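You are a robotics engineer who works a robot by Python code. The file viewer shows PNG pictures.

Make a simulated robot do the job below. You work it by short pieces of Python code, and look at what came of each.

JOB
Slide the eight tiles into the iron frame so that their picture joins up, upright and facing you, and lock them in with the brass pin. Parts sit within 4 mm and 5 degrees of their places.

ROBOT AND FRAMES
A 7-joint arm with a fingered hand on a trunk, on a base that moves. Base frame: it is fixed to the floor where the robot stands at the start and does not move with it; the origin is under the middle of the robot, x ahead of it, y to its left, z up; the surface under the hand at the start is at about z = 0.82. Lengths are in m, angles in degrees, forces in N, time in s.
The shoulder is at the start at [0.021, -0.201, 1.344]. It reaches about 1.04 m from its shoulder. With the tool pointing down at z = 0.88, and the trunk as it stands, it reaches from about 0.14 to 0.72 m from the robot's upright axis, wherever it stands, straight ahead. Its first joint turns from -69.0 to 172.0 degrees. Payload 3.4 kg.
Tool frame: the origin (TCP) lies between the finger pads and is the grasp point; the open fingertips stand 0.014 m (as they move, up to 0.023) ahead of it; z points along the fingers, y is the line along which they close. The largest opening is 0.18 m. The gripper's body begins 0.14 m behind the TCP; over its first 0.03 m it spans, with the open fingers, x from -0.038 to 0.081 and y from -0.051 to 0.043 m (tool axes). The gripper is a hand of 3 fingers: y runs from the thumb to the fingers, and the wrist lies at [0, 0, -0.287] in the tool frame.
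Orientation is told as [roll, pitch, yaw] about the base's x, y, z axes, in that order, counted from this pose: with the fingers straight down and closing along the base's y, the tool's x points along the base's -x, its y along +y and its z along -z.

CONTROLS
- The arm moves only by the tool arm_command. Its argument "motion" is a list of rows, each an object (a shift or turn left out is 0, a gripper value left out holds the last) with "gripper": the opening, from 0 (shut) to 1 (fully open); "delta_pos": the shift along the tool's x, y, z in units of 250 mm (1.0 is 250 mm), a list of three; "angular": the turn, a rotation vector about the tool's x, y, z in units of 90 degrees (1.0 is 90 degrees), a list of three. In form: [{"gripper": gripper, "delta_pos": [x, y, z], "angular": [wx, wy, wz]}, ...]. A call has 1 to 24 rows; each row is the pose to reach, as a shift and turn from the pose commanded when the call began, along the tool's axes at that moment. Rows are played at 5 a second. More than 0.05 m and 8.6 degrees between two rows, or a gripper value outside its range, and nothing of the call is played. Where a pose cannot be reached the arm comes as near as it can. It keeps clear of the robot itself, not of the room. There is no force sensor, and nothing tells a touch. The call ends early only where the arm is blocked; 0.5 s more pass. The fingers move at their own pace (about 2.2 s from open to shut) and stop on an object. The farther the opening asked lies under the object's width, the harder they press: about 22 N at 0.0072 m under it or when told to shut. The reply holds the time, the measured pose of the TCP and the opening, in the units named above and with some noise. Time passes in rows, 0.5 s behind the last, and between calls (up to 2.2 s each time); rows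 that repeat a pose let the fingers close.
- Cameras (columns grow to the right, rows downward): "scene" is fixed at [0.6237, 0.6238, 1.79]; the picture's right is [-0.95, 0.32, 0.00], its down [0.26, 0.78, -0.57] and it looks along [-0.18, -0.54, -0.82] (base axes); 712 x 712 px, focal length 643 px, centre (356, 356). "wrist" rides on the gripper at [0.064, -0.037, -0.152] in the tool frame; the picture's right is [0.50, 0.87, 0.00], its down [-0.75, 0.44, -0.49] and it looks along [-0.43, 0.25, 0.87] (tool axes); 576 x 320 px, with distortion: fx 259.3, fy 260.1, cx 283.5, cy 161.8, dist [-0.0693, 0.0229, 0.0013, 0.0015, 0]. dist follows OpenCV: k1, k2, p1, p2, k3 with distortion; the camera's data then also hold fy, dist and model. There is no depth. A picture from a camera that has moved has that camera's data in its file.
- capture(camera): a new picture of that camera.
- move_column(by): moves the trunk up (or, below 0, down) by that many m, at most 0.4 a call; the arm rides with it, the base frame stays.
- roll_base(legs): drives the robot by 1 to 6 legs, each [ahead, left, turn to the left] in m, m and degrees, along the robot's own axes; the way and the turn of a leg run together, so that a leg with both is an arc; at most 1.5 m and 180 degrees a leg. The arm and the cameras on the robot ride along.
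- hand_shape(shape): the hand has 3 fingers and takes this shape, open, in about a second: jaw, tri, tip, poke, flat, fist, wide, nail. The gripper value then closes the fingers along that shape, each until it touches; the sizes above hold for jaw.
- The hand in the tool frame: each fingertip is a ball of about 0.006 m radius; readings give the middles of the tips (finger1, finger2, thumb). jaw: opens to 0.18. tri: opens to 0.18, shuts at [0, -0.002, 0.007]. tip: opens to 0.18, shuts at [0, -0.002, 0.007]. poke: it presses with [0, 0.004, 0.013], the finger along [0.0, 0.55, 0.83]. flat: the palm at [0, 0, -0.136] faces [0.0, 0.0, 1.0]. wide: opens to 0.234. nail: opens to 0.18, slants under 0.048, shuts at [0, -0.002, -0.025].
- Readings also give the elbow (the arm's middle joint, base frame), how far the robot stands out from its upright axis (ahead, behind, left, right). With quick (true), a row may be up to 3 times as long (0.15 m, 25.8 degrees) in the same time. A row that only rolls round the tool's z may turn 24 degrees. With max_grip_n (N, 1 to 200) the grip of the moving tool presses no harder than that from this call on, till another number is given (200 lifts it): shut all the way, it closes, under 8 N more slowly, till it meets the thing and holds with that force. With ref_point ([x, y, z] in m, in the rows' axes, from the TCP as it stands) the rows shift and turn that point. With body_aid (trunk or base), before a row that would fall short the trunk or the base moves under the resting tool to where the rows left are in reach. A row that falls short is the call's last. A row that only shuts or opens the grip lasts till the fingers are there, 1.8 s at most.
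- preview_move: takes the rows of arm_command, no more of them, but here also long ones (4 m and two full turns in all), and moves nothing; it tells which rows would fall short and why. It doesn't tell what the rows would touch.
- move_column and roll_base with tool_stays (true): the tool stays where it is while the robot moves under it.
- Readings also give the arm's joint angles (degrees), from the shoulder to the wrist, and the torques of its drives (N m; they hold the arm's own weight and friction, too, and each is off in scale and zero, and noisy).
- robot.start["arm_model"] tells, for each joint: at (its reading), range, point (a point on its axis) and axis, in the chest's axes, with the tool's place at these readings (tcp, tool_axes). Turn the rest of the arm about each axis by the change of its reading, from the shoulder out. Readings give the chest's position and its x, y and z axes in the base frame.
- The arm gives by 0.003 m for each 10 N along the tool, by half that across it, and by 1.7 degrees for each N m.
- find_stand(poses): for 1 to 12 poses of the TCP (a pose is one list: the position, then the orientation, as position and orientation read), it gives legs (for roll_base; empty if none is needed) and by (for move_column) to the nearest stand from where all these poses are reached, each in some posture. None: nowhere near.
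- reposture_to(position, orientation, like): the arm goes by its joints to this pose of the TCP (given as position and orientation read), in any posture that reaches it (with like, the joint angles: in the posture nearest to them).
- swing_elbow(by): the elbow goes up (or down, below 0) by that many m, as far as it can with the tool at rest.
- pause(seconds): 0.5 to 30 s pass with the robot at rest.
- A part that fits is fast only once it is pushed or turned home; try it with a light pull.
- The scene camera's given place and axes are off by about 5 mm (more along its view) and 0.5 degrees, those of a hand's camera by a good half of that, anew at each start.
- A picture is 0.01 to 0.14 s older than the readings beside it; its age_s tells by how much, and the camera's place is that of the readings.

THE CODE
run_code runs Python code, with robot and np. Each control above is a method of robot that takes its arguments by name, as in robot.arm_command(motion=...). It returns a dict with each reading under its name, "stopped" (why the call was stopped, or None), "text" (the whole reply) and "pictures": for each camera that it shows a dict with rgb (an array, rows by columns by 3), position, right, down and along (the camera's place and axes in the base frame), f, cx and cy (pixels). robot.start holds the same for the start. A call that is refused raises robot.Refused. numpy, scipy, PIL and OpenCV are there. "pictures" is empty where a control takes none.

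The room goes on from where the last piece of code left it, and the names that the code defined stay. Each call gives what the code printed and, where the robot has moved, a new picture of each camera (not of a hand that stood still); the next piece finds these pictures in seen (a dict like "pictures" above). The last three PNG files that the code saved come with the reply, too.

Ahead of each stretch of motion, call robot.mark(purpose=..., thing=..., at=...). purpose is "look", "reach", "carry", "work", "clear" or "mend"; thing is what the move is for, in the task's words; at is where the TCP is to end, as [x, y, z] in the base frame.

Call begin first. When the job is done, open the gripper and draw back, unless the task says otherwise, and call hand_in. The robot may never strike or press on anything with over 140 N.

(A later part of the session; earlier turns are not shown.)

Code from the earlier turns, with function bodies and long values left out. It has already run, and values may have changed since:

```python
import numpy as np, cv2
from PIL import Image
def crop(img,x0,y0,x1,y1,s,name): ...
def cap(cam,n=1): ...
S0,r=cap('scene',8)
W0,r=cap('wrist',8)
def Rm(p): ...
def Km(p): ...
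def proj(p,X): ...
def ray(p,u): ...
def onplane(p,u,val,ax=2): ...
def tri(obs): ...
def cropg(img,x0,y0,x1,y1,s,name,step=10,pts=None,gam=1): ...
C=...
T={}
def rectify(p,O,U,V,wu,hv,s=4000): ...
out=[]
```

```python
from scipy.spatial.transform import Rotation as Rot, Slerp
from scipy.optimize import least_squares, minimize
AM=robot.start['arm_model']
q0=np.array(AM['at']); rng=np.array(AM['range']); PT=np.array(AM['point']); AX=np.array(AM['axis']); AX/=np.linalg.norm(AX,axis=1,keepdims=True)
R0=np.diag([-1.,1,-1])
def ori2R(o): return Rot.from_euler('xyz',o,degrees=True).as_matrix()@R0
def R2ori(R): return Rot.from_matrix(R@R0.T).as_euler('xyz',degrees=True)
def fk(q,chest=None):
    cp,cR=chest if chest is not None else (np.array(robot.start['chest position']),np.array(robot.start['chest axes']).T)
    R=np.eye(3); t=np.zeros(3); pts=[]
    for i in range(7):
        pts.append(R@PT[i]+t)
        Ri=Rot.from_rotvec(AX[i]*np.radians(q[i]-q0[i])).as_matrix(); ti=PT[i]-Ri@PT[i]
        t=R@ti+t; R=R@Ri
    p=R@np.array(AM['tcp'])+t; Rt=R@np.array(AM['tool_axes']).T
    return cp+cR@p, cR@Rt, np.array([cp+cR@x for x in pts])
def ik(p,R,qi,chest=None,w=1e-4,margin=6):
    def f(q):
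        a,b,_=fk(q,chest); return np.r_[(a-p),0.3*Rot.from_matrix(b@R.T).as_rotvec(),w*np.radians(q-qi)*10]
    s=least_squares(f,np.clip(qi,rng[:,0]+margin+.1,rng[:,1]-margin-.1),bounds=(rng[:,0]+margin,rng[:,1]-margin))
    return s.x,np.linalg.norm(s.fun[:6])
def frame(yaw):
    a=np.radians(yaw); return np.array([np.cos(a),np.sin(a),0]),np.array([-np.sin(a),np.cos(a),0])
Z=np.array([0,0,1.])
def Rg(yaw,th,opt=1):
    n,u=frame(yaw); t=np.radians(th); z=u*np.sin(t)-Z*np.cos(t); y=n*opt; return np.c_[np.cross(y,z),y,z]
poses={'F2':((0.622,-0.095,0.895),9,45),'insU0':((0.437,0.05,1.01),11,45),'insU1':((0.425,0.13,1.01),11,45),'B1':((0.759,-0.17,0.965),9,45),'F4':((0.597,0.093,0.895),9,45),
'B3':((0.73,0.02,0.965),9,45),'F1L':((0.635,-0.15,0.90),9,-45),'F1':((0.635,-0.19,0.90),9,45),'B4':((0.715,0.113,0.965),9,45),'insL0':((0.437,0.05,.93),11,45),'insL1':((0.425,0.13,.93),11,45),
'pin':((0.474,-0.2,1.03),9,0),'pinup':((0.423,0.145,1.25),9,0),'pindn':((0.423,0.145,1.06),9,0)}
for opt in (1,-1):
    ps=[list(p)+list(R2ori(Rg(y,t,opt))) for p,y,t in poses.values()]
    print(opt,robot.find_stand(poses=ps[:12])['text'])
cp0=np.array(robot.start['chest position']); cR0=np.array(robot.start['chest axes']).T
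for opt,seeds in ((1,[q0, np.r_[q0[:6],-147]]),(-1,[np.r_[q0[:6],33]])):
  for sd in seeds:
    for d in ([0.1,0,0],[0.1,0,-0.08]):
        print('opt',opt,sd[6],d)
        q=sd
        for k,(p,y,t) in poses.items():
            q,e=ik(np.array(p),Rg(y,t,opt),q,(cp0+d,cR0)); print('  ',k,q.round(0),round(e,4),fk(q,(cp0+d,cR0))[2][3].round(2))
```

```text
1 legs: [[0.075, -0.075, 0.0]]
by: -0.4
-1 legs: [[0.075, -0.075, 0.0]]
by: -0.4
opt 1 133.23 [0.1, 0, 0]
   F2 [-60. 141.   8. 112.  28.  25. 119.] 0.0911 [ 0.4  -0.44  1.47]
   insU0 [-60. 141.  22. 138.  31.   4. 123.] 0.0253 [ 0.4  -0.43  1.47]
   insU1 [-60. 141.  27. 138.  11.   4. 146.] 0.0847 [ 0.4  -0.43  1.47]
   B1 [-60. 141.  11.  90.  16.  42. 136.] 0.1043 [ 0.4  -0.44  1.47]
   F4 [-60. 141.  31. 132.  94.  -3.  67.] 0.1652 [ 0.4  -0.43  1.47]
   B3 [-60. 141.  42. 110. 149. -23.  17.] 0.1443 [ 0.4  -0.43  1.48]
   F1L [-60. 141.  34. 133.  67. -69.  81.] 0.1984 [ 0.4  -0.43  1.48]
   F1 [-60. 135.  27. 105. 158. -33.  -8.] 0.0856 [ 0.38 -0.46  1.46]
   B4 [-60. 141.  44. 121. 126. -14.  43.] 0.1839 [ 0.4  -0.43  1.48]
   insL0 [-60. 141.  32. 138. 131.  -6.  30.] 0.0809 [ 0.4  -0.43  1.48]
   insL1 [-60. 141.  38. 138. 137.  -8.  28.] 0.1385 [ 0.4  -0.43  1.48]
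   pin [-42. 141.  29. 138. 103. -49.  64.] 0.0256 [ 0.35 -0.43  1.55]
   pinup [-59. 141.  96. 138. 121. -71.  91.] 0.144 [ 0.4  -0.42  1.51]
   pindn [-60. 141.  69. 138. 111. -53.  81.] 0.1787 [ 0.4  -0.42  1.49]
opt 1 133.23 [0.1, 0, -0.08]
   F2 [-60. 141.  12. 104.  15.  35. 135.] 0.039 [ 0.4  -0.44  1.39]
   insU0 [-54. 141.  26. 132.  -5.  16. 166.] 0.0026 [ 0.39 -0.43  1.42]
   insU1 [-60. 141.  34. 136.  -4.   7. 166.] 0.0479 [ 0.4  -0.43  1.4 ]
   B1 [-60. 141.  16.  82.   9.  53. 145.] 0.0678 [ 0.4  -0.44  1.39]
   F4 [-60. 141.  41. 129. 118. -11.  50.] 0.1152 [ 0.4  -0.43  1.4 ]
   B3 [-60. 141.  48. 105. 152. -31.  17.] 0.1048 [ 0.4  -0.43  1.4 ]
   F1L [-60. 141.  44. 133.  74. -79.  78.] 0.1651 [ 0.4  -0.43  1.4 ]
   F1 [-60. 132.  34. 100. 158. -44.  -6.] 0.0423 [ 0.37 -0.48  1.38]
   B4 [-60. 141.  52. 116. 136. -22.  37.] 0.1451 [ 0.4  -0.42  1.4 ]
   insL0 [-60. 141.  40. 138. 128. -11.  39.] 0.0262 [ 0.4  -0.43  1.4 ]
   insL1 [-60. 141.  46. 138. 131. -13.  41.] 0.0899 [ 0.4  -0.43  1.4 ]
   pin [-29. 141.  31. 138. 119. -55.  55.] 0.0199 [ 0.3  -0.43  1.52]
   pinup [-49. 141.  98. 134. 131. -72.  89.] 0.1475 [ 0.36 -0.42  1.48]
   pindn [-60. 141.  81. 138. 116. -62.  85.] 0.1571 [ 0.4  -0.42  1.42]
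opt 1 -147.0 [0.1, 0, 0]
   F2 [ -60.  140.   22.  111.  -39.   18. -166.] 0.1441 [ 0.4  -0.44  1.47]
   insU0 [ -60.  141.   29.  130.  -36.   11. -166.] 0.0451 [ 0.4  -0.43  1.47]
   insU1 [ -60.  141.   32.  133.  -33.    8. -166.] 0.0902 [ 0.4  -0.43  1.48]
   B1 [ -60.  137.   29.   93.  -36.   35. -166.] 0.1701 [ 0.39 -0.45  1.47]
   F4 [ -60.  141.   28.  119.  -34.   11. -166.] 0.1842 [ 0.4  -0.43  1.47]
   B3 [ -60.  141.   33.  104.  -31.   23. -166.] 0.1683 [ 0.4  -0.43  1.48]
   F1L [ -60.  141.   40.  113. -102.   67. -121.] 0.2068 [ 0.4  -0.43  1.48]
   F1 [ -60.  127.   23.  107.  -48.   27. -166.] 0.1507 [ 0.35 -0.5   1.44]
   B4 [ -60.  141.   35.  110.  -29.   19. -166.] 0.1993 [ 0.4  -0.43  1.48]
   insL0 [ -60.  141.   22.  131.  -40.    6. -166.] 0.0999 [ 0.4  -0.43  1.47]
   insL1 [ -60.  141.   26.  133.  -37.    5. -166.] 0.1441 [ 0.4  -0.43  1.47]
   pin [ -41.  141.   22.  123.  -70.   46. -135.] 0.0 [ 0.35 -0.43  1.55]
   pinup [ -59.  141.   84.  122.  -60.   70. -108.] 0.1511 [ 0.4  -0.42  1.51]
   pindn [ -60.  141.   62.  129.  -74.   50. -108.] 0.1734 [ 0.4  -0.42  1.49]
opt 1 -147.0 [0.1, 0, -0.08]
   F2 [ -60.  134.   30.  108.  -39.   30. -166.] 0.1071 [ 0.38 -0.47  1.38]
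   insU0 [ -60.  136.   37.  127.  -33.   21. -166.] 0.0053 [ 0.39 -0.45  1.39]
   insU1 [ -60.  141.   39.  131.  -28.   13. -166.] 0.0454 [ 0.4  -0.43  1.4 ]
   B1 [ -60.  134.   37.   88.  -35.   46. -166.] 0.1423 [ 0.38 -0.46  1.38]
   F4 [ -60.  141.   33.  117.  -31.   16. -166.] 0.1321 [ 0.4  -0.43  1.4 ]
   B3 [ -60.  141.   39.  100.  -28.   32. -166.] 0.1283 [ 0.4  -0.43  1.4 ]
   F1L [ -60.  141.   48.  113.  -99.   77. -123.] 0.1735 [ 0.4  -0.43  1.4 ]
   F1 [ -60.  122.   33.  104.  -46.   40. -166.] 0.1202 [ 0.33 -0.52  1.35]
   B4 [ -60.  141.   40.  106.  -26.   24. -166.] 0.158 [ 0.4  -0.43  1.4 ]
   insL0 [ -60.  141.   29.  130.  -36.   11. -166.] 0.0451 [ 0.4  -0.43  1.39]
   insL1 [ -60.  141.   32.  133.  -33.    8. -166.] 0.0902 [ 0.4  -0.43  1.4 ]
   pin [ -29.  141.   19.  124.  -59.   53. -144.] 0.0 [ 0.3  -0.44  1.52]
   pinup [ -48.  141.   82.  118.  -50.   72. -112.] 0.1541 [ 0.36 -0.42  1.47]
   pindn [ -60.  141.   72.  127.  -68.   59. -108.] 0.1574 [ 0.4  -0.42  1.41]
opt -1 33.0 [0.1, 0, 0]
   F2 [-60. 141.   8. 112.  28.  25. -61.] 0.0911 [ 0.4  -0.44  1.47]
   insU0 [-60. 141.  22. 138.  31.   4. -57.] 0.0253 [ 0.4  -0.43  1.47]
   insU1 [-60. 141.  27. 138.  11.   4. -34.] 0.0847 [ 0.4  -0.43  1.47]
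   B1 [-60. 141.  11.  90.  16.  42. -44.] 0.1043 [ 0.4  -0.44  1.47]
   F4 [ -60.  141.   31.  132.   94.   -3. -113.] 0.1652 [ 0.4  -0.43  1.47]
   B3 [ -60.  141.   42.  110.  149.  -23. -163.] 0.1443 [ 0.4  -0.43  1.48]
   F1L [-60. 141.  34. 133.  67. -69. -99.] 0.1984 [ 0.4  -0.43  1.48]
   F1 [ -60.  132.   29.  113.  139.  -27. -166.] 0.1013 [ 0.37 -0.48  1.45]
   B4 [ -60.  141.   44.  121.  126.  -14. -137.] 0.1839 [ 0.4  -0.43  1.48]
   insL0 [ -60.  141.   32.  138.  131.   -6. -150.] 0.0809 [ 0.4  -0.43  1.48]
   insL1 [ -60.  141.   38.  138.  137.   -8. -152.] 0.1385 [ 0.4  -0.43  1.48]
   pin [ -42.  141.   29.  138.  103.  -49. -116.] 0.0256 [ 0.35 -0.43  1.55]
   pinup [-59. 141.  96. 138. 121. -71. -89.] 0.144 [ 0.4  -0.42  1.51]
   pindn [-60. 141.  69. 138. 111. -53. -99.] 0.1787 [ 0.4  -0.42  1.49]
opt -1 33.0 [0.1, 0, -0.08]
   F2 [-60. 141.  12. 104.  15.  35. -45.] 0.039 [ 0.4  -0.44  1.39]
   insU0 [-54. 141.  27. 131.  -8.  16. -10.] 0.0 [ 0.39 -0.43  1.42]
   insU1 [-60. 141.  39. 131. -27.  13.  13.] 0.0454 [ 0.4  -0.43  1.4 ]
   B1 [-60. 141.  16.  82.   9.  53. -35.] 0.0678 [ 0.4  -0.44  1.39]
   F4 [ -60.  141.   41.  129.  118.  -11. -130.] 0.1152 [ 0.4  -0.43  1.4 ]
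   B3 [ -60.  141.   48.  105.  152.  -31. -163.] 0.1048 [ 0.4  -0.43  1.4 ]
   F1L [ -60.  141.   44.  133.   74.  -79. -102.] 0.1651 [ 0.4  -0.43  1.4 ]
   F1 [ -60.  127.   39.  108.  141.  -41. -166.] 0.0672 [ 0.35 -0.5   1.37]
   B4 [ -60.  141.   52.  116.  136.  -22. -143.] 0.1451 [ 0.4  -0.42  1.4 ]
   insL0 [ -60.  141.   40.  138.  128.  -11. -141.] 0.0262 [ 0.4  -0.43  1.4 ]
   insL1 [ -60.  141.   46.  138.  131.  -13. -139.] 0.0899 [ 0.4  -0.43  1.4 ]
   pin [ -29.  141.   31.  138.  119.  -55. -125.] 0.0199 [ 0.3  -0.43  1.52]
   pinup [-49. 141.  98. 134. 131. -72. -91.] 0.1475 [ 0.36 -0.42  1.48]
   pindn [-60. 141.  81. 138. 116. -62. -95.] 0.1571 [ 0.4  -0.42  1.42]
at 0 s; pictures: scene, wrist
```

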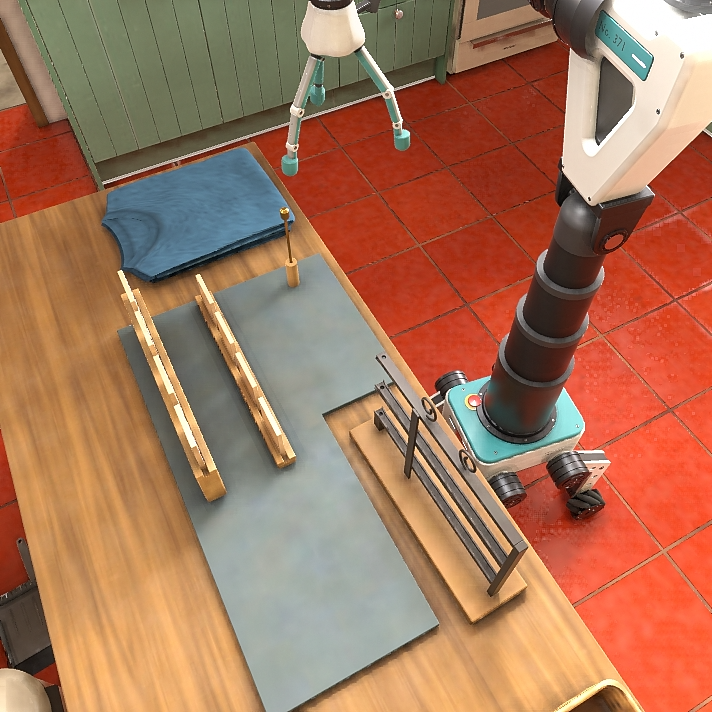

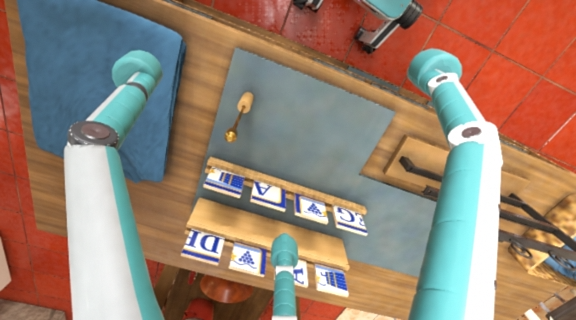

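```python
import time
def rodr(a,t):
    K=np.array([[0,-a[2],a[1]],[a[2],0,-a[0]],[-a[1],a[0],0]]); return np.eye(3)+np.sin(t)*K+(1-np.cos(t))*K@K
TCP0=np.array(AM['tcp']); TA0=np.array(AM['tool_axes']).T
def fkJ(q,chest):
    cp,cR=chest; R=cR.copy(); t=cp.copy(); pts=[];ax=[]
    for i in range(7):
        pts.append(R@PT[i]+t); ax.append(R@AX[i])
        Ri=rodr(AX[i],np.radians(q[i]-q0[i])); t=R@(PT[i]-Ri@PT[i])+t; R=R@Ri
    p=R@TCP0+t; pts=np.array(pts); ax=np.array(ax)
    J=np.r_[np.cross(ax,p-pts).T,ax.T]
    return p,R@TA0,pts,J
def marg(q): return np.minimum(q-rng[:,0],rng[:,1]-q)
def ik2(p,R,q,chest,it=60,center=0.0):
    q=np.array(q,float)
    for i in range(it):
        a,b,pts,J=fkJ(q,chest); M=R@b.T
        e=np.r_[p-a,Rot.from_matrix(M).as_rotvec()]
        W=np.array([1,1,1,.3,.3,.3]); Jw=J*W[:,None]; ew=e*W
        Jp=Jw.T@np.linalg.inv(Jw@Jw.T+1e-4*np.eye(6)); dq=Jp@ew
        if center and i<it-8:
            g=1/np.maximum(q-rng[:,0],1)**2-1/np.maximum(rng[:,1]-q,1)**2
            dq+=(np.eye(7)-Jp@Jw)@np.clip(g*center,-.1,.1)
        m=np.abs(dq).max(); 
        if m>.3: dq*=.3/m
        q=np.clip(q+np.degrees(dq),rng[:,0],rng[:,1])
        if not center and np.linalg.norm(ew)<1e-5: break
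    return q,np.linalg.norm(ew),pts
t0=time.time()
for opt in (1,):
  for d in ([0.06,0,-0.3],[0.08,0,-0.4],[0.08,0,-0.2]):
    ch=(cp0+d,cR0); print(d)
    for k,(p,y,t) in poses.items():
        sols=[]
        for sd in ([-24,120,25,110,-40,40,150],[-24,120,25,110,-60,40,-150],[-24,100,25,110,100,-40,40],[40,60,25,110,100,-40,0],[40,60,25,110,-60,40,-150],[40,60,25,110,60,40,100]):
            q,e,pts=ik2(np.array(p),Rg(y,t,opt),sd,ch,center=30)
            if e<2e-3 and not any(np.abs(q-s[0]).max()<15 for s in sols): sols.append((q,marg(q).min(),pts[3]))
        print(' ',k,' | '.join(f"{s[0].round().astype(int).tolist()} m{s[1]:.0f} ez{s[2][2]:.2f}" for s in sols))
print(time.time()-t0)
```

```text
[0.06, 0, -0.3]
  F2 [-66, 131, 71, 94, 146, -66, 23] m0 ez1.15 | [76, 49, -56, 98, 118, -85, 42] m30 ez0.99 | [71, 45, -56, 77, -66, 90, -157] m15 ez0.97
  insU0 [-48, 133, 57, 115, -26, 51, -151] m14 ez1.22 | [-48, 132, 77, 126, 147, -50, 54] m15 ez1.23
  insU1 [-48, 144, 59, 114, -23, 42, -147] m3 ez1.25 | [-49, 143, 78, 125, 144, -42, 62] m4 ez1.26
  B1 [96, 29, -67, 41, 120, -104, 16] m11 ez1.10
  F4 [76, 32, -60, 105, 105, -75, 61] m39 ez0.98 | [77, 31, -66, 83, -70, 76, -141] m31 ez0.98
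  B3 [91, 24, -64, 66, 117, -88, 38] m27 ez1.07 | [90, 21, -70, 44, -61, 91, -163] m9 ez1.05
  F1L 
  F1 [-46, 144, 8, 81, 11, 72, 150] m3 ez1.24 | [-65, 127, 69, 85, 148, -76, 14] m1 ez1.14 | [80, 55, -61, 88, 124, -90, 30] m25 ez1.02 | [76, 52, -63, 68, -59, 95, -169] m3 ez1.00
  B4 [90, 17, -63, 69, 112, -83, 45] m32 ez1.06 | [88, 14, -67, 45, -66, 87, -156] m16 ez1.05
  insL0 [-57, 132, 57, 118, -33, 44, -152] m9 ez1.18 | [-49, 133, 66, 131, 143, -40, 50] m13 ez1.22 | [73, 44, -59, 114, -69, 75, -124] m30 ez0.97
  insL1 [-57, 144, 58, 117, -31, 35, -147] m3 ez1.21 | [-50, 145, 68, 130, 139, -31, 59] m2 ez1.25 | [78, 34, -65, 112, -74, 70, -115] m32 ez0.99
  pin [-30, 133, 51, 102, -52, 93, -147] m14 ez1.28 | [-27, 132, 61, 119, 134, -91, 52] m15 ez1.29
  pinup 
  pindn [134, 5, -100, 82, -46, 93, -116] m22 ez1.31
[0.08, 0, -0.4]
  F2 [-56, 131, 54, 84, -23, 73, -172] m0 ez1.08 | [-58, 130, 74, 94, 149, -73, 30] m8 ez1.08 | [85, 47, -63, 78, -57, 92, -151] m21 ez0.93
  insU0 [-41, 134, 64, 110, -21, 60, -144] m13 ez1.15 | [-45, 132, 88, 119, 152, -61, 61] m12 ez1.14
  insU1 [-41, 144, 66, 109, -19, 52, -140] m3 ez1.18 | [-47, 142, 91, 119, 147, -54, 69] m5 ez1.17
  B1 [104, 27, -63, 37, 119, -111, 22] m4 ez1.05
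  F4 [-63, 146, 66, 88, -28, 58, -155] m1 ez1.09 | [-60, 146, 79, 101, 143, -56, 47] m1 ez1.10 | [88, 31, -68, 84, -62, 79, -135] m36 ez0.94
  B3 [101, 24, -66, 63, 124, -92, 42] m23 ez1.03 | [100, 21, -76, 42, -53, 95, -159] m13 ez1.02
  F1L 
  F1 [-35, 147, 4, 81, 13, 79, 154] m0 ez1.19 | [-54, 127, 67, 84, 152, -82, 20] m12 ez1.09 | [87, 52, -66, 69, -54, 100, -162] m10 ez0.95
  B4 [100, 16, -64, 66, 118, -87, 50] m28 ez1.02 | [99, 14, -73, 44, -57, 90, -152] m20 ez1.01
  insL0 [-45, 132, 59, 117, -26, 52, -148] m15 ez1.13 | [-47, 131, 80, 128, 148, -52, 58] m16 ez1.13
  insL1 [-46, 143, 61, 116, -23, 43, -143] m4 ez1.16 | [-47, 142, 82, 127, 144, -43, 66] m5 ez1.16
  pin [-23, 137, 53, 92, -46, 104, -150] m10 ez1.21 | [-19, 137, 63, 108, 143, -101, 48] m10 ez1.22
  pinup 
  pindn 
[0.08, 0, -0.2]
  F2 [-53, 147, 12, 95, 14, 51, 145] m0 ez1.32 | [61, 50, -52, 103, 111, -80, 38] m35 ez1.03 | [57, 46, -50, 82, -72, 86, -161] m11 ez1.00
  insU0 [-57, 131, 55, 122, -36, 41, -151] m9 ez1.28 | [-48, 133, 63, 136, 141, -36, 51] m8 ez1.32 | [70, 46, -59, 118, -71, 73, -123] m26 ez1.06
  insU1 [-57, 144, 57, 121, -34, 31, -144] m3 ez1.30 | [-49, 146, 65, 135, 136, -25, 62] m1 ez1.35
  B1 [86, 37, -69, 58, 121, -93, 17] m22 ez1.13
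  F4 [64, 34, -61, 109, 97, -71, 58] m35 ez1.01 | [64, 32, -63, 87, -77, 72, -144] m28 ez1.01
  B3 [79, 29, -62, 77, 111, -82, 38] m33 ez1.09 | [77, 25, -63, 54, -69, 86, -162] m10 ez1.08
  F1L 
  F1 [-54, 140, 10, 85, 8, 62, 145] m7 ez1.29 | [64, 56, -53, 94, 117, -86, 27] m29 ez1.06
  B4 [79, 21, -63, 79, 106, -77, 46] m38 ez1.09 | [77, 18, -63, 56, -73, 81, -155] m17 ez1.07
  insL0 [-53, 136, 54, 138, 132, -25, 49] m6 ez1.31 | [59, 47, -59, 118, -78, 70, -128] m26 ez1.01
  insL1 [66, 36, -67, 117, -84, 65, -118] m27 ez1.02
  pin [-34, 128, 48, 114, -60, 83, -141] m19 ez1.34 | [-31, 128, 56, 133, 125, -81, 58] m11 ez1.36
  pinup [145, 3, -103, 73, -36, 99, -122] m16 ez1.46
  pindn [122, 6, -95, 94, -58, 87, -104] m28 ez1.35
3.2647597789764404
at 0 s; pictures: none, as the robot has not moved
```

```python
def scan(p,R,ch,n=60,seed=0):
    rs=np.random.RandomState(seed); out=[]
    for i in range(n):
        sd=np.array([rs.uniform(20,165),rs.uniform(-10,70),rs.uniform(-140,0),rs.uniform(50,120),rs.uniform(40,160),rs.uniform(-100,-30),rs.uniform(0,100)])
        q,e,pts=ik2(np.array(p),R,sd,ch,it=30)
        if e<1e-3 and q[1]<90 and q[5]<0: out.append((q,pts))
    return out
poses['B3set']=((0.635,-0.15,0.90),9,-45)
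poses['F2L']=((0.62,-0.06,0.90),9,-45)
for d in ([0.08,0,0],[0.08,0.1,0],[0.08,0.1,-0.12]):
    ch=(cp0+d,cR0); print(d)
    for k,(p,y,t) in poses.items():
        o=scan(p,Rg(y,t,1),ch,25)
        if not o: print(' ',k,'none'); continue
        b=max(o,key=lambda s:marg(s[0]).min()); ez=[s[1][3][2] for s in o]
        print(' ',k,b[0].round().astype(int).tolist(),'m',marg(b[0]).min().round(),'elbow',b[1][3].round(2),'ez',np.round([min(ez),max(ez)],2))
```

```text
[0.08, 0, 0]
  F2 [58, 48, -73, 91, 111, -62, 19] m 53.0 elbow [ 0.34 -0.47  1.2 ] ez [1.02 1.32]
  insU0 [110, 41, -134, 136, 103, -15, 60] m 8.0 elbow [ 0.4  -0.44  1.43] ez [0.98 1.47]
  insU1 [17, 10, -34, 134, 60, -103, 60] m 10.0 elbow [ 0.24 -0.25  0.99] ez [0.99 1.41]
  B1 [77, 31, -84, 45, 128, -81, -3] m 34.0 elbow [ 0.44 -0.38  1.27] ez [1.17 1.31]
  F4 [72, 33, -98, 97, 107, -40, 39] m 47.0 elbow [ 0.43 -0.38  1.24] ez [1.  1.3]
  B3 [72, 27, -78, 69, 114, -66, 22] m 49.0 elbow [ 0.44 -0.35  1.24] ez [1.11 1.32]
  F1L [90, 7, -129, 92, 79, -95, 80] m 18.0 elbow [ 0.49 -0.22  1.32] ez [1.21 1.39]
  F1 [60, 52, -73, 82, 118, -69, 7] m 46.0 elbow [ 0.33 -0.49  1.22] ez [1.05 1.32]
  B4 [76, 20, -86, 71, 116, -57, 28] m 43.0 elbow [ 0.46 -0.3   1.25] ez [1.12 1.32]
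  insL0 [21, 37, -44, 130, 72, -76, 52] m 14.0 elbow [ 0.23 -0.42  1.05] ez [0.96 1.43]
  insL1 [86, 34, -125, 128, 61, -19, 92] m 16.0 elbow [ 0.43 -0.39  1.3 ] ez [0.97 1.33]
  pin [48, 55, -49, 141, 79, -110, 67] m 3.0 elbow [ 0.3 -0.5  1.2] ez [1.17 1.52]
  pinup [125, 8, -88, 113, 124, -82, 95] m 31.0 elbow [ 0.42 -0.22  1.57] ez [1.38 1.69]
  pindn [116, 2, -109, 122, 105, -62, 103] m 22.0 elbow [ 0.45 -0.19  1.51] ez [1.2  1.63]
  B3set [90, 7, -129, 92, 79, -95, 80] m 18.0 elbow [ 0.49 -0.22  1.32] ez [1.21 1.39]
  F2L [88, -5, -127, 84, 84, -97, 81] m 18.0 elbow [ 0.48 -0.14  1.31] ez [1.21 1.38]
[0.08, 0.1, 0]
  F2 [57, 53, -70, 84, 117, -69, 7] m 46.0 elbow [ 0.32 -0.39  1.21] ez [1.04 1.32]
  insU0 [110, 60, -131, 135, 119, -31, 35] m 9.0 elbow [ 0.31 -0.42  1.4 ] ez [0.99 1.43]
  insU1 [114, 42, -139, 138, 107, -13, 55] m 6.0 elbow [ 0.38 -0.34  1.44] ez [0.98 1.48]
  B1 none
  F4 [74, 43, -99, 98, 117, -43, 26] m 46.0 elbow [ 0.39 -0.34  1.26] ez [1.   1.31]
  B3 [72, 35, -77, 67, 119, -72, 13] m 43.0 elbow [ 0.42 -0.29  1.25] ez [1.11 1.33]
  F1L [86, 23, -125, 99, 66, -98, 76] m 17.0 elbow [ 0.46 -0.23  1.3 ] ez [1.2  1.39]
  F1 [64, 55, -78, 69, 125, -76, -6] m 39.0 elbow [ 0.33 -0.4   1.24] ez [1.08 1.32]
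  B4 [71, 30, -78, 74, 114, -65, 23] m 50.0 elbow [ 0.43 -0.27  1.24] ez [1.09 1.33]
  insL0 [99, 56, -132, 129, 114, -24, 31] m 15.0 elbow [ 0.34 -0.41  1.36] ez [0.97 1.38]
  insL1 [18, 40, -42, 132, 74, -75, 51] m 12.0 elbow [ 0.22 -0.33  1.06] ez [0.96 1.43]
  pin [35, 67, -34, 139, 80, -106, 51] m 5.0 elbow [ 0.22 -0.45  1.22] ez [1.17 1.44]
  pinup [142, 19, -104, 124, 135, -70, 82] m 20.0 elbow [ 0.34 -0.2   1.64] ez [1.38 1.69]
  pindn [148, -7, -133, 133, 135, -27, 78] m 11.0 elbow [ 0.32 -0.03  1.65] ez [1.2  1.65]
  B3set [86, 23, -125, 99, 66, -98, 76] m 17.0 elbow [ 0.46 -0.23  1.3 ] ez [1.2  1.39]
  F2L [90, 9, -129, 96, 78, -95, 82] m 18.0 elbow [ 0.49 -0.14  1.32] ez [1.21 1.39]
[0.08, 0.1, -0.12]
  F2 [68, 59, -71, 93, 121, -74, 17] m 41.0 elbow [ 0.31 -0.42  1.15] ez [0.96 1.27]
  insU0 [131, 61, -131, 137, 137, -40, 36] m 7.0 elbow [ 0.27 -0.43  1.35] ez [0.92 1.35]
  insU1 [131, 45, -131, 140, 137, -25, 43] m 4.0 elbow [ 0.33 -0.36  1.4 ] ez [0.96 1.4 ]
  B1 [92, 34, -99, 34, 142, -94, -9] m 21.0 elbow [ 0.44 -0.29  1.23] ez [1.13 1.24]
  F4 [91, 46, -104, 106, 125, -45, 32] m 38.0 elbow [ 0.39 -0.36  1.22] ez [0.91 1.28]
  B3 [82, 38, -78, 74, 123, -76, 22] m 39.0 elbow [ 0.42 -0.32  1.19] ez [1.04 1.28]
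  F1L [104, 23, -129, 109, 80, -98, 75] m 17.0 elbow [ 0.46 -0.23  1.3 ] ez [1.2  1.38]
  F1 [77, 61, -81, 80, 129, -81, 3] m 34.0 elbow [ 0.31 -0.42  1.18] ez [1.   1.26]
  B4 [80, 33, -76, 81, 117, -70, 32] m 45.0 elbow [ 0.44 -0.29  1.17] ez [1.04 1.28]
  insL0 [123, 56, -138, 136, 131, -30, 30] m 8.0 elbow [ 0.31 -0.41  1.33] ez [0.88 1.33]
  insL1 [123, 40, -139, 139, 129, -14, 41] m 5.0 elbow [ 0.37 -0.33  1.37] ez [0.87 1.37]
  pin [150, 68, -139, 136, 109, -82, 49] m 8.0 elbow [ 0.21 -0.45  1.35] ez [1.16 1.38]
  pinup [141, 21, -90, 111, 141, -90, 81] m 23.0 elbow [ 0.34 -0.21  1.51] ez [1.37 1.58]
  pindn [154, 6, -122, 128, 145, -48, 70] m 16.0 elbow [ 0.29 -0.12  1.56] ez [1.19 1.56]
  B3set [104, 23, -129, 109, 80, -98, 75] m 17.0 elbow [ 0.46 -0.23  1.3 ] ez [1.2  1.38]
  F2L [106, 10, -129, 105, 90, -96, 81] m 18.0 elbow [ 0.48 -0.14  1.31] ez [1.21 1.36]
at 0 s; pictures: none, as the robot has not moved
```

```python
print(onplane(S0,[(252,143),(330,253),(400,352),(545,562),(640,705)],0.828).round(3))
def chest_at(dx,dy,dh,dz=0):
    Rz=Rot.from_euler('z',dh,degrees=True).as_matrix(); b=np.array([-0.0037,0.002,0])
    return (b+np.array([dx,dy,dz])+Rz@(cp0-b),Rz@cR0)
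ch=chest_at(0.045,-0.02,10)
for k,(p,y,t) in poses.items():
    o=scan(p,Rg(y,t,1),ch,25)
    if not o: print(' ',k,'none'); continue
    o.sort(key=lambda s:s[1][3][2])
    print(k)
    for b in o[::max(1,len(o)//5)]: print('     ',b[0].round().astype(int).tolist(),'m',marg(b[0]).min().round(),'elbow',b[1][3].round(2))
for pe,qs in (((0.635,-0.185,0.985),[58,48,-73,91,111,-62,19]),((0.60,-0.2,1.1),[80,48,-80,91,111,-62,19])):
    qe,e,pts=ik2(np.array(pe),Rg(9,45),qs,ch); print(qe.round(),e)
    for s in np.linspace(0,1,11):
        a,b,pts,J=fkJ(q0+(qe-q0)*s,ch); print(round(s,1),a.round(2),b[:,2].round(2),'elbow',pts[3].round(2),'wrist',pts[5].round(2))
```

```text
36, 82, -60, 66] m 8.0 elbow [ 0.32 -0.48  1.17]
      [67, 61, -86, 136, 86, -44, 67] m 8.0 elbow [ 0.35 -0.49  1.26]
      [86, 59, -108, 136, 89, -34, 68] m 8.0 elbow [ 0.37 -0.49  1.32]
insU1
      [14, 6, -23, 132, 55, -108, 57] m 7.0 elbow [ 0.22 -0.22  0.98]
      [34, 37, -51, 134, 70, -72, 73] m 10.0 elbow [ 0.33 -0.39  1.09]
      [42, 42, -60, 134, 71, -64, 75] m 10.0 elbow [ 0.35 -0.41  1.13]
      [58, 47, -78, 134, 73, -51, 80] m 10.0 elbow [ 0.39 -0.43  1.2 ]
      [70, 48, -91, 134, 74, -43, 83] m 10.0 elbow [ 0.4  -0.43  1.25]
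      [88, 47, -112, 134, 73, -29, 88] m 10.0 elbow [ 0.43 -0.42  1.32]
B1
      [54, 24, -7, 49, 67, -106, 3] m 9.0 elbow [ 0.43 -0.31  1.16]
      [59, 36, -38, 50, 95, -93, 6] m 22.0 elbow [ 0.42 -0.37  1.2 ]
      [65, 40, -57, 49, 110, -86, 4] m 29.0 elbow [ 0.43 -0.38  1.23]
      [70, 41, -68, 48, 118, -83, 2] m 32.0 elbow [ 0.43 -0.39  1.25]
      [77, 41, -84, 47, 130, -79, -2] m 34.0 elbow [ 0.44 -0.39  1.27]
F4
      [24, 1, -9, 94, 50, -102, 27] m 13.0 elbow [ 0.28 -0.18  1.01]
      [40, 33, -52, 97, 82, -66, 43] m 47.0 elbow [ 0.36 -0.36  1.1 ]
      [48, 38, -64, 97, 89, -57, 43] m 47.0 elbow [ 0.38 -0.38  1.14]
      [62, 41, -83, 97, 99, -46, 42] m 47.0 elbow [ 0.41 -0.39  1.2 ]
      [75, 40, -100, 96, 111, -36, 38] m 47.0 elbow [ 0.44 -0.38  1.25]
B3
      [46, 12, -12, 69, 63, -100, 22] m 15.0 elbow [ 0.4  -0.23  1.11]
      [55, 29, -46, 70, 93, -80, 26] m 35.0 elbow [ 0.42 -0.33  1.17]
      [60, 32, -56, 70, 101, -74, 26] m 41.0 elbow [ 0.43 -0.34  1.19]
      [70, 35, -74, 69, 114, -66, 22] m 49.0 elbow [ 0.44 -0.35  1.24]
      [80, 35, -93, 67, 129, -59, 17] m 35.0 elbow [ 0.46 -0.35  1.28]
F1L
      [69, 22, -100, 89, 56, -115, 71] m 0.0 elbow [ 0.46 -0.27  1.21]
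      [71, 22, -102, 89, 58, -114, 72] m 1.0 elbow [ 0.46 -0.27  1.22]
      [75, 21, -109, 89, 63, -110, 75] m 5.0 elbow [ 0.47 -0.26  1.24]
      [81, 20, -116, 90, 70, -105, 77] m 10.0 elbow [ 0.48 -0.25  1.27]
      [86, 17, -124, 90, 76, -99, 79] m 16.0 elbow [ 0.48 -0.24  1.3 ]
      [93, 12, -135, 91, 84, -90, 81] m 12.0 elbow [ 0.49 -0.21  1.34]
      [100, 4, -147, 91, 95, -79, 81] m 0.0 elbow [ 0.48 -0.16  1.38]
F1
      [26, 24, 6, 83, 69, -111, 11] m 4.0 elbow [ 0.31 -0.34  1.04]
      [34, 52, -34, 84, 102, -81, 13] m 34.0 elbow [ 0.31 -0.47  1.15]
      [48, 59, -58, 83, 115, -70, 9] m 45.0 elbow [ 0.33 -0.49  1.21]
      [58, 61, -73, 82, 122, -65, 6] m 42.0 elbow [ 0.34 -0.5   1.24]
      [73, 60, -95, 81, 134, -60, 0] m 30.0 elbow [ 0.36 -0.49  1.28]
B4
      [47, 9, -23, 70, 65, -92, 29] m 23.0 elbow [ 0.4  -0.21  1.11]
      [57, 23, -50, 71, 89, -74, 33] m 41.0 elbow [ 0.43 -0.28  1.16]
      [61, 25, -59, 71, 96, -69, 33] m 46.0 elbow [ 0.44 -0.3   1.18]
      [70, 28, -75, 71, 109, -61, 31] m 51.0 elbow [ 0.46 -0.31  1.23]
      [80, 28, -93, 69, 125, -53, 25] m 39.0 elbow [ 0.47 -0.3   1.28]
insL0
      [4, 1, -7, 128, 52, -114, 35] m 1.0 elbow [ 0.15 -0.21  0.96]
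      [22, 47, -45, 129, 74, -66, 56] m 15.0 elbow [ 0.27 -0.45  1.09]
      [33, 53, -59, 130, 76, -55, 59] m 14.0 elbow [ 0.3  -0.47  1.14]
      [42, 56, -69, 130, 78, -49, 60] m 14.0 elbow [ 0.32 -0.48  1.17]
      [61, 58, -91, 130, 80, -38, 63] m 14.0 elbow [ 0.35 -0.48  1.23]
      [79, 56, -113, 130, 81, -27, 66] m 14.0 elbow [ 0.38 -0.47  1.29]
insL1
      [4, -5, -17, 125, 42, -109, 38] m 6.0 elbow [ 0.15 -0.16  0.97]
      [30, 38, -56, 127, 65, -64, 66] m 17.0 elbow [ 0.31 -0.4   1.08]
      [35, 41, -63, 127, 66, -59, 68] m 17.0 elbow [ 0.33 -0.41  1.1 ]
      [50, 46, -81, 127, 67, -47, 74] m 17.0 elbow [ 0.37 -0.42  1.16]
      [61, 46, -94, 127, 67, -38, 78] m 17.0 elbow [ 0.39 -0.42  1.2 ]
      [79, 44, -116, 127, 63, -24, 88] m 17.0 elbow [ 0.43 -0.41  1.27]
pin
      [35, 56, -32, 141, 77, -115, 68] m 0.0 elbow [ 0.3  -0.49  1.17]
      [48, 65, -49, 141, 81, -104, 70] m 3.0 elbow [ 0.31 -0.52  1.24]
      [59, 68, -61, 141, 82, -98, 70] m 3.0 elbow [ 0.31 -0.53  1.27]
      [84, 71, -88, 141, 85, -89, 71] m 3.0 elbow [ 0.32 -0.53  1.33]
      [110, 69, -117, 141, 87, -79, 72] m 3.0 elbow [ 0.32 -0.53  1.39]
pinup
      [93, 9, -62, 113, 105, -115, 109] m 0.0 elbow [ 0.48 -0.18  1.38]
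      [93, 9, -62, 113, 105, -115, 109] m 0.0 elbow [ 0.48 -0.18  1.38]
      [104, 13, -72, 113, 111, -104, 105] m 11.0 elbow [ 0.48 -0.21  1.44]
      [116, 15, -84, 112, 118, -91, 100] m 24.0 elbow [ 0.45 -0.22  1.51]
      [125, 14, -93, 112, 123, -84, 96] m 31.0 elbow [ 0.42 -0.22  1.56]
pindn
      [67, 11, -69, 121, 77, -115, 104] m 0.0 elbow [ 0.46 -0.19  1.2 ]
      [73, 13, -74, 121, 81, -109, 105] m 6.0 elbow [ 0.47 -0.2   1.24]
      [85, 15, -85, 121, 87, -96, 106] m 19.0 elbow [ 0.49 -0.22  1.31]
      [100, 15, -99, 121, 95, -80, 106] m 23.0 elbow [ 0.48 -0.21  1.41]
      [112, 11, -109, 121, 102, -67, 104] m 23.0 elbow [ 0.46 -0.2   1.48]
B3set
      [69, 22, -100, 89, 56, -115, 71] m 0.0 elbow [ 0.46 -0.27  1.21]
      [71, 22, -102, 89, 58, -114, 72] m 1.0 elbow [ 0.46 -0.27  1.22]
      [75, 21, -109, 89, 63, -110, 75] m 5.0 elbow [ 0.47 -0.26  1.24]
      [81, 20, -116, 90, 70, -105, 77] m 10.0 elbow [ 0.48 -0.25  1.27]
      [86, 17, -124, 90, 76, -99, 79] m 16.0 elbow [ 0.48 -0.24  1.3 ]
      [93, 12, -135, 91, 84, -90, 81] m 12.0 elbow [ 0.49 -0.21  1.34]
      [100, 4, -147, 91, 95, -79, 81] m 0.0 elbow [ 0.48 -0.16  1.38]
F2L
      [71, 10, -103, 80, 63, -115, 75] m 0.0 elbow [ 0.46 -0.19  1.21]
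      [73, 10, -106, 80, 66, -113, 76] m 2.0 elbow [ 0.47 -0.18  1.23]
      [76, 9, -110, 81, 69, -110, 78] m 5.0 elbow [ 0.47 -0.18  1.24]
      [82, 7, -119, 81, 78, -104, 80] m 11.0 elbow [ 0.48 -0.17  1.28]
      [90, 2, -131, 82, 89, -94, 81] m 16.0 elbow [ 0.48 -0.13  1.32]
      [99, -9, -147, 81, 105, -80, 79] m 0.0 elbow [ 0.46 -0.07  1.37]
[ 61.  65. -67.  90. 121. -70.  15.] 8.682132987091824e-08
0.0 [ 0.45 -0.12  1.18] [ 0. -0. -1.] elbow [ 0.3  -0.4   1.62] wrist [ 0.45 -0.12  1.47]
0.1 [ 0.51 -0.07  1.25] [ 0.11  0.41 -0.91] elbow [ 0.25 -0.45  1.61] wrist [ 0.48 -0.19  1.51]
0.2 [ 0.6  -0.08  1.35] [ 0.36  0.67 -0.65] elbow [ 0.22 -0.5   1.58] wrist [ 0.5  -0.28  1.54]
0.3 [ 0.69 -0.17  1.44] [ 0.63  0.69 -0.34] elbow [ 0.19 -0.54  1.54] wrist [ 0.51 -0.37  1.54]
0.4 [ 0.76 -0.31  1.48] [ 0.85  0.51 -0.14] elbow [ 0.17 -0.57  1.49] wrist [ 0.52 -0.45  1.52]
0.5 [ 0.8  -0.44  1.43] [ 0.96  0.26 -0.13] elbow [ 0.17 -0.58  1.44] wrist [ 0.53 -0.52  1.47]
0.6 [ 0.82 -0.52  1.32] [ 0.95  0.11 -0.3 ] elbow [ 0.18 -0.59  1.38] wrist [ 0.55 -0.55  1.4 ]
0.7 [ 0.81 -0.51  1.17] [ 0.83  0.13 -0.54] elbow [ 0.21 -0.59  1.33] wrist [ 0.57 -0.55  1.33]
0.8 [ 0.78 -0.43  1.05] [ 0.6   0.31 -0.74] elbow [ 0.24 -0.57  1.3 ] wrist [ 0.6  -0.52  1.27]
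0.9 [ 0.72 -0.31  0.99] [ 0.27  0.54 -0.79] elbow [ 0.28 -0.55  1.27] wrist [ 0.64 -0.46  1.22]
1.0 [ 0.63 -0.18  0.99] [-0.11  0.7  -0.71] elbow [ 0.33 -0.51  1.26] wrist [ 0.67 -0.39  1.19]
[ 79.  74. -77. 101. 128. -73.  23.] 4.5620006429180554e-07
0.0 [ 0.45 -0.12  1.18] [ 0. -0. -1.] elbow [ 0.3  -0.4   1.62] wrist [ 0.45 -0.12  1.47]
0.1 [ 0.51 -0.07  1.26] [ 0.11  0.4  -0.91] elbow [ 0.25 -0.45  1.62] wrist [ 0.47 -0.19  1.52]
0.2 [ 0.59 -0.08  1.36] [ 0.37  0.67 -0.65] elbow [ 0.2  -0.49  1.59] wrist [ 0.48 -0.27  1.55]
0.3 [ 0.67 -0.16  1.47] [ 0.65  0.69 -0.33] elbow [ 0.17 -0.53  1.56] wrist [ 0.49 -0.36  1.56]
0.4 [ 0.73 -0.29  1.51] [ 0.85  0.5  -0.12] elbow [ 0.14 -0.56  1.51] wrist [ 0.49 -0.44  1.55]
0.5 [ 0.77 -0.43  1.48] [ 0.96  0.27 -0.1 ] elbow [ 0.14 -0.58  1.46] wrist [ 0.49 -0.5   1.51]
0.6 [ 0.79 -0.5   1.38] [ 0.96  0.13 -0.26] elbow [ 0.15 -0.59  1.41] wrist [ 0.51 -0.54  1.46]
0.7 [ 0.78 -0.49  1.25] [ 0.85  0.17 -0.51] elbow [ 0.17 -0.59  1.37] wrist [ 0.54 -0.54  1.4 ]
0.8 [ 0.75 -0.41  1.15] [ 0.62  0.35 -0.7 ] elbow [ 0.21 -0.58  1.34] wrist [ 0.57 -0.51  1.35]
0.9 [ 0.69 -0.3   1.1 ] [ 0.29  0.57 -0.77] elbow [ 0.25 -0.57  1.33] wrist [ 0.6  -0.46  1.32]
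1.0 [ 0.6 -0.2  1.1] [-0.11  0.7  -0.71] elbow [ 0.3  -0.55  1.33] wrist [ 0.63 -0.4   1.3 ]
at 0 s; pictures: none, as the robot has not moved
```

```python
print(onplane(S0,[(252,143),(330,253),(400,352),(545,562),(640,705)],0.828).round(3))
def segd(P,a,b):
    t=np.clip((P-a)@(b-a)/max((b-a)@(b-a),1e-9),0,1); return np.linalg.norm(P-a-t[:,None]*(b-a),axis=1)
def pathdev(qa,qb,ch):
    P=np.array([fkJ(qa+(qb-qa)*s,ch)[0] for s in np.linspace(0,1,13)])
    return segd(P,P[0],P[-1]).max(), min(P[0,2],P[-1,2])-P[:,2].min()
res=[]
for x in (0.5,0.6,0.7):
  for y in (-0.45,-0.3,-0.15):
    for z in (1.12,1.22):
      for th in (45,):
        rs=np.random.RandomState(1)
        for i in range(10):
            sd=np.array([rs.uniform(-60,80),rs.uniform(60,140),rs.uniform(-70,60),100,120,-40,30])
            q,e,pts=ik2(np.array([x,y,z]),Rg(9,th),sd,ch,it=25)
            if e<1e-3 and q[5]<0 and marg(q).min()>4:
                res.append((*pathdev(q0,q,ch),x,y,z,th,q,pts[3]))
res.sort(key=lambda r:r[0])
for r in res[:12]: print(np.round(r[:6],2),r[6].round(),r[7].round(2))
print()
for r in [r for r in res if r[6][1]<90][:10]: print(np.round(r[:6],2),r[6].round(),r[7].round(2))
```

```text
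[[ 0.449 -0.677  0.828]
 [ 0.379 -0.275  0.828]
 [ 0.331  0.004  0.828]
 [ 0.262  0.432  0.828]
 [ 0.233  0.64   0.828]]
[ 0.32  0.    0.6  -0.15  1.22 45.  ] [-37. 122.  38.  99. 157. -65.  15.] [ 0.31 -0.5   1.5 ]
[ 0.33  0.    0.6  -0.15  1.22 45.  ] [-44. 117.  48. 100. 150. -67.  21.] [ 0.31 -0.51  1.47]
[ 0.33  0.    0.5  -0.15  1.12 45.  ] [-25. 118.  15. 121. 155. -47.  10.] [ 0.27 -0.53  1.5 ]
[ 0.33  0.    0.5  -0.15  1.12 45.  ] [-25. 115.  17. 121. 152. -48.  12.] [ 0.26 -0.53  1.49]
[ 0.34  0.    0.7  -0.15  1.22 45.  ] [-60. 129.  60.  75. 153. -76.  13.] [ 0.38 -0.45  1.46]
[ 0.34  0.    0.5  -0.15  1.22 45.  ] [-15. 112.  23. 120. 152. -60.  25.] [ 0.23 -0.55  1.49]
[ 0.34  0.    0.5  -0.15  1.22 45.  ] [-16. 111.  24. 120. 151. -61.  26.] [ 0.23 -0.55  1.48]
[ 0.34  0.    0.5  -0.15  1.12 45.  ] [-46. 100.  45. 124. 133. -58.  29.] [ 0.25 -0.57  1.39]
[ 0.34  0.    0.6  -0.15  1.22 45.  ] [-54. 113.  63. 102. 143. -70.  27.] [ 0.31 -0.53  1.44]
[ 0.34  0.    0.5  -0.15  1.12 45.  ] [-57.  98.  58. 124. 131. -60.  31.] [ 0.24 -0.57  1.37]
[ 0.35  0.    0.6  -0.15  1.12 45.  ] [-49. 120.  39. 101. 154. -57.  10.] [ 0.33 -0.5   1.46]
[ 0.35  0.    0.6  -0.15  1.12 45.  ] [-49. 120.  39. 101. 153. -57.  10.] [ 0.33 -0.5   1.46]

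[ 0.4   0.    0.5  -0.15  1.22 45.  ] [ 50.  78. -27. 123. 128. -81.  48.] [ 0.26 -0.57  1.31]
[ 0.41  0.    0.5  -0.15  1.12 45.  ] [ 34.  79. -26. 125. 121. -72.  40.] [ 0.24 -0.57  1.29]
[ 0.41  0.    0.5  -0.15  1.22 45.  ] [ 39.  71. -11. 124. 124. -88.  52.] [ 0.27 -0.55  1.26]
[ 0.41  0.    0.5  -0.15  1.22 45.  ] [ 38.  70. -11. 124. 123. -88.  53.] [ 0.27 -0.55  1.26]
[ 0.41  0.    0.5  -0.3   1.12 45.  ] [-52.  86.  58. 111. 132. -82.  17.] [ 0.18 -0.59  1.33]
[ 0.42  0.    0.5  -0.15  1.12 45.  ] [ 55.  82. -49. 125. 124. -67.  37.] [ 0.24 -0.57  1.32]
[ 0.42  0.    0.5  -0.15  1.12 45.  ] [ 20.  69.  -7. 126. 115. -82.  45.] [ 0.24 -0.55  1.22]
[ 0.42  0.    0.5  -0.15  1.12 45.  ] [ 20.  69.  -7. 126. 114. -82.  45.] [ 0.24 -0.55  1.22]
[ 0.42  0.    0.5  -0.15  1.12 45.  ] [ 19.  67.  -5. 126. 114. -84.  45.] [ 0.24 -0.55  1.21]
[ 0.42  0.    0.5  -0.3   1.12 45.  ] [-41.  85.  48. 111. 131. -83.  18.] [ 0.18 -0.59  1.32]
at 0 s; pictures: none, as the robot has not moved
```

```python
def pathP(qa,qb,ch,n=11): return np.array([fkJ(qa+(qb-qa)*s,ch)[0] for s in np.linspace(0,1,n)])
best=[]
for pe in ((0.63,-0.24,1.12),(0.62,-0.30,1.14)):
  for qs in ([70,62,-78,100,125,-66,20],[45,62,-50,100,115,-75,20]):
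    qe,e,pts=ik2(np.array(pe),Rg(9,45),qs,ch)
    def cost(qm):
        A=pathP(q0,qm,ch,7);B=pathP(qm,qe,ch,7)
        L=np.linalg.norm(np.diff(np.r_[A,B],axis=0),axis=1).sum()
        d=max(segd(A,A[0],A[-1]).max(),segd(B,B[0],B[-1]).max())
        return L+20*max(0,d-.12)+20*max(0,1.11-np.r_[A,B][:,2].min())+0.0005*(np.linalg.norm(qm-q0)+np.linalg.norm(qm-qe))
    s=minimize(cost,(q0+qe)/2,method='Powell',bounds=[(a+6,b-4) for a,b in rng],options=dict(maxfev=2500,xtol=.3,ftol=1e-3))
    qm=s.x; print('qe',qe.round(),'qm',qm.round(),s.fun,pathdev(q0,qm,ch),pathdev(qm,qe,ch)); best.append((s.fun,qm,qe))
_,qm,qe=min(best,key=lambda b:b[0])
for qa,qb in ((q0,qm),(qm,qe)):
    for s in np.linspace(0,1,6):
        a,b,pts,J=fkJ(qa+(qb-qa)*s,ch); print(round(s,1),a.round(2),b[:,2].round(2),'elbow',pts[3].round(2),'wrist',pts[5].round(2))
r=robot.preview_move(motion=[{'gripper':1,'delta_pos':[0,0,0.1],'angular':[0,0,0.3]}]); print(r)
```

```text
qe [ 79.  72. -72.  91. 129. -82.  19.] qm [ 42.  82. -32. 125.  52. -13.  67.] 1.2847109884511694 (np.float64(0.12556977300155767), np.float64(0.0)) (np.float64(0.12685532790646215), np.float64(0.005620754816373141))
qe [ 57.  68. -43.  92. 121. -89.  24.] qm [ 14.  79. -11. 140.  59. -14.  71.] 1.0078098476440638 (np.float64(0.12394602341514259), np.float64(0.0)) (np.float64(0.09479783482539485), np.float64(0.010000046528108708))
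qe [ 80.  76. -71.  87. 131. -88.  15.] qm [ 23.  87. -23. 139.  55. -14.  71.] 1.0290790760362283 (np.float64(0.1216758826695861), np.float64(0.0)) (np.float64(0.10650816599434013), np.float64(0.0314692501426288))
qe [ 57.  72. -40.  88. 123. -95.  20.] qm [ 21.  89. -25. 139.  47. -13.  73.] 0.9951191196081249 (np.float64(0.1199425087920155), np.float64(0.0)) (np.float64(0.11881435708016326), np.float64(0.027194899462624544))
0.0 [ 0.45 -0.12  1.18] [ 0. -0. -1.] elbow [ 0.3  -0.4   1.62] wrist [ 0.45 -0.12  1.47]
0.2 [ 0.46 -0.06  1.23] [ 0.01  0.47 -0.88] elbow [ 0.25 -0.47  1.6 ] wrist [ 0.45 -0.19  1.49]
0.4 [ 0.5  -0.03  1.32] [ 0.18  0.79 -0.58] elbow [ 0.21 -0.52  1.55] wrist [ 0.45 -0.26  1.49]
0.6 [ 0.57 -0.06  1.38] [ 0.4   0.87 -0.29] elbow [ 0.19 -0.56  1.48] wrist [ 0.45 -0.31  1.46]
0.8 [ 0.62 -0.1   1.37] [ 0.58  0.8  -0.15] elbow [ 0.19 -0.59  1.41] wrist [ 0.45 -0.33  1.42]
1.0 [ 0.63 -0.1   1.3 ] [ 0.61  0.76 -0.21] elbow [ 0.2  -0.59  1.34] wrist [ 0.46 -0.32  1.36]
0.0 [ 0.63 -0.1   1.3 ] [ 0.61  0.76 -0.21] elbow [ 0.2  -0.59  1.34] wrist [ 0.46 -0.32  1.36]
0.2 [ 0.72 -0.21  1.24] [ 0.72  0.56 -0.41] elbow [ 0.21 -0.58  1.32] wrist [ 0.51 -0.37  1.36]
0.4 [ 0.74 -0.28  1.18] [ 0.65  0.44 -0.62] elbow [ 0.23 -0.58  1.31] wrist [ 0.55 -0.41  1.35]
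0.6 [ 0.72 -0.32  1.13] [ 0.44  0.46 -0.77] elbow [ 0.25 -0.57  1.3 ] wrist [ 0.59 -0.45  1.35]
0.8 [ 0.67 -0.32  1.11] [ 0.17  0.57 -0.81] elbow [ 0.27 -0.56  1.29] wrist [ 0.62 -0.48  1.34]
1.0 [ 0.62 -0.3   1.14] [-0.11  0.7  -0.71] elbow [ 0.29 -0.55  1.29] wrist [ 0.65 -0.5   1.34]
{'stopped': None, 'text': 'every row is in reach\nfingertips at the last pose, as now bent (base frame): [[0.334, -0.09, 1.145], [0.482, -0.165, 1.145], [0.343, -0.256, 1.145]]', 'every row is in reach': '', 'fingertips at the last pose, as now bent (base frame)': [[0.334, -0.09, 1.145], [0.482, -0.165, 1.145], [0.343, -0.256, 1.145]], 'pictures': {}}
at 0 s; pictures: scene, wrist
```

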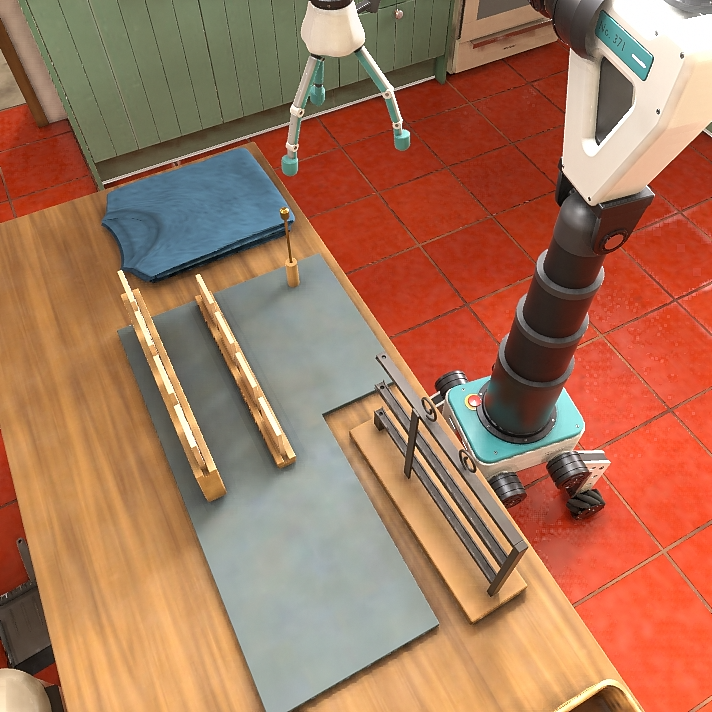

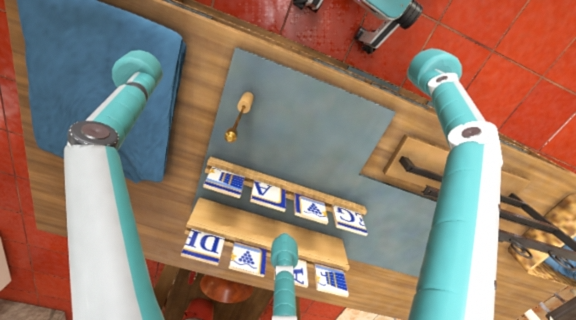

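```python
LOG=[]   # (name, wrist picture, reading)
ST={}
def state(r):
    ST['p']=np.array(r['position']); ST['R']=ori2R(r['orientation']); ST['q']=np.array(r['joint angles']); ST['r']=r
    ST['ch']=(np.array(r['chest position']),np.array(r['chest axes']).T)
def show(r):
    print('t',r.get('t'),'stop',r['stopped'],'pos',r['position'],'ori',r['orientation'],'gap',r['finger_gap'],'\n  q',r['joint angles'],'elbow',r['elbow'],'\n  tq',r['joint torques'],'tips',r['fingertips'])
V={}
def snap(name,n=6,scene=True):
    w,_=cap('wrist',n); w.pop('stack'); w['r']=ST['r']; V[name]=w
    if scene:
        s,_=cap('scene',2); s.pop('stack'); V[name+'_s']=s
    return w
W0['r']=robot.start; V['w0']=W0
robot.mark(purpose='reach',thing='tile with the first A',at=[0.62,-0.09,0.895])
r=robot.roll_base(legs=[[0.045,-0.02,10]]); state(r); print(r['text'])
w=snap('w1'); print({a:b for a,b in w.items() if a not in('rgb','r')})
Image.fromarray(cv2.resize(w['rgb'],None,fx=2.4,fy=2.4,interpolation=cv2.INTER_CUBIC)).save('a.png')
```

```text
t: 1.7
position: [0.4577, -0.1191, 1.1763]
orientation: [0.2, 0.1, 9.9]
finger_gap: 0.1802
shape: jaw
fingertips: [[0.0828, 0.0484, 0.0069], [-0.0825, 0.0481, 0.007], [-0.0001, -0.0963, 0.0072]]
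joint angles: [-24.3, 144.1, 25.4, 119.9, -49.5, 60.4, 133.1]
joint torques: [9.88, 6.2, 8.62, -3.03, 0.66, -0.03, 0.05]
elbow: [0.296, -0.395, 1.6225]
trunk travel left (down, up): [-0.45, 0.092]
robot x, y, heading: [0.0463, -0.015, 9.9]
stands out: [0.492, 0.28, 0.256, 0.505]
chest position: [0.0508, -0.019, 1.3447]
chest axes: [[0.9852, 0.1713, -0.0066], [-0.1713, 0.9852, 0.0041], [0.0072, -0.0029, 1.0]]
{'position': array([ 0.4012, -0.1663,  1.3299]), 'right': array([-0.6412,  0.7673,  0.0031]), 'down': array([0.6689, 0.5571, 0.4923]), 'along': array([ 0.376 ,  0.3177, -0.8704]), 'f': 259.3, 'cx': 283.5, 'cy': 161.8, 'fy': 260.1, 'dist': array([-0.0693,  0.0229,  0.0013,  0.0015,  0.    ]), 'model': 'radial', 'age_s': 0.038}
at 2 s; pictures: scene, wrist, a.png
```

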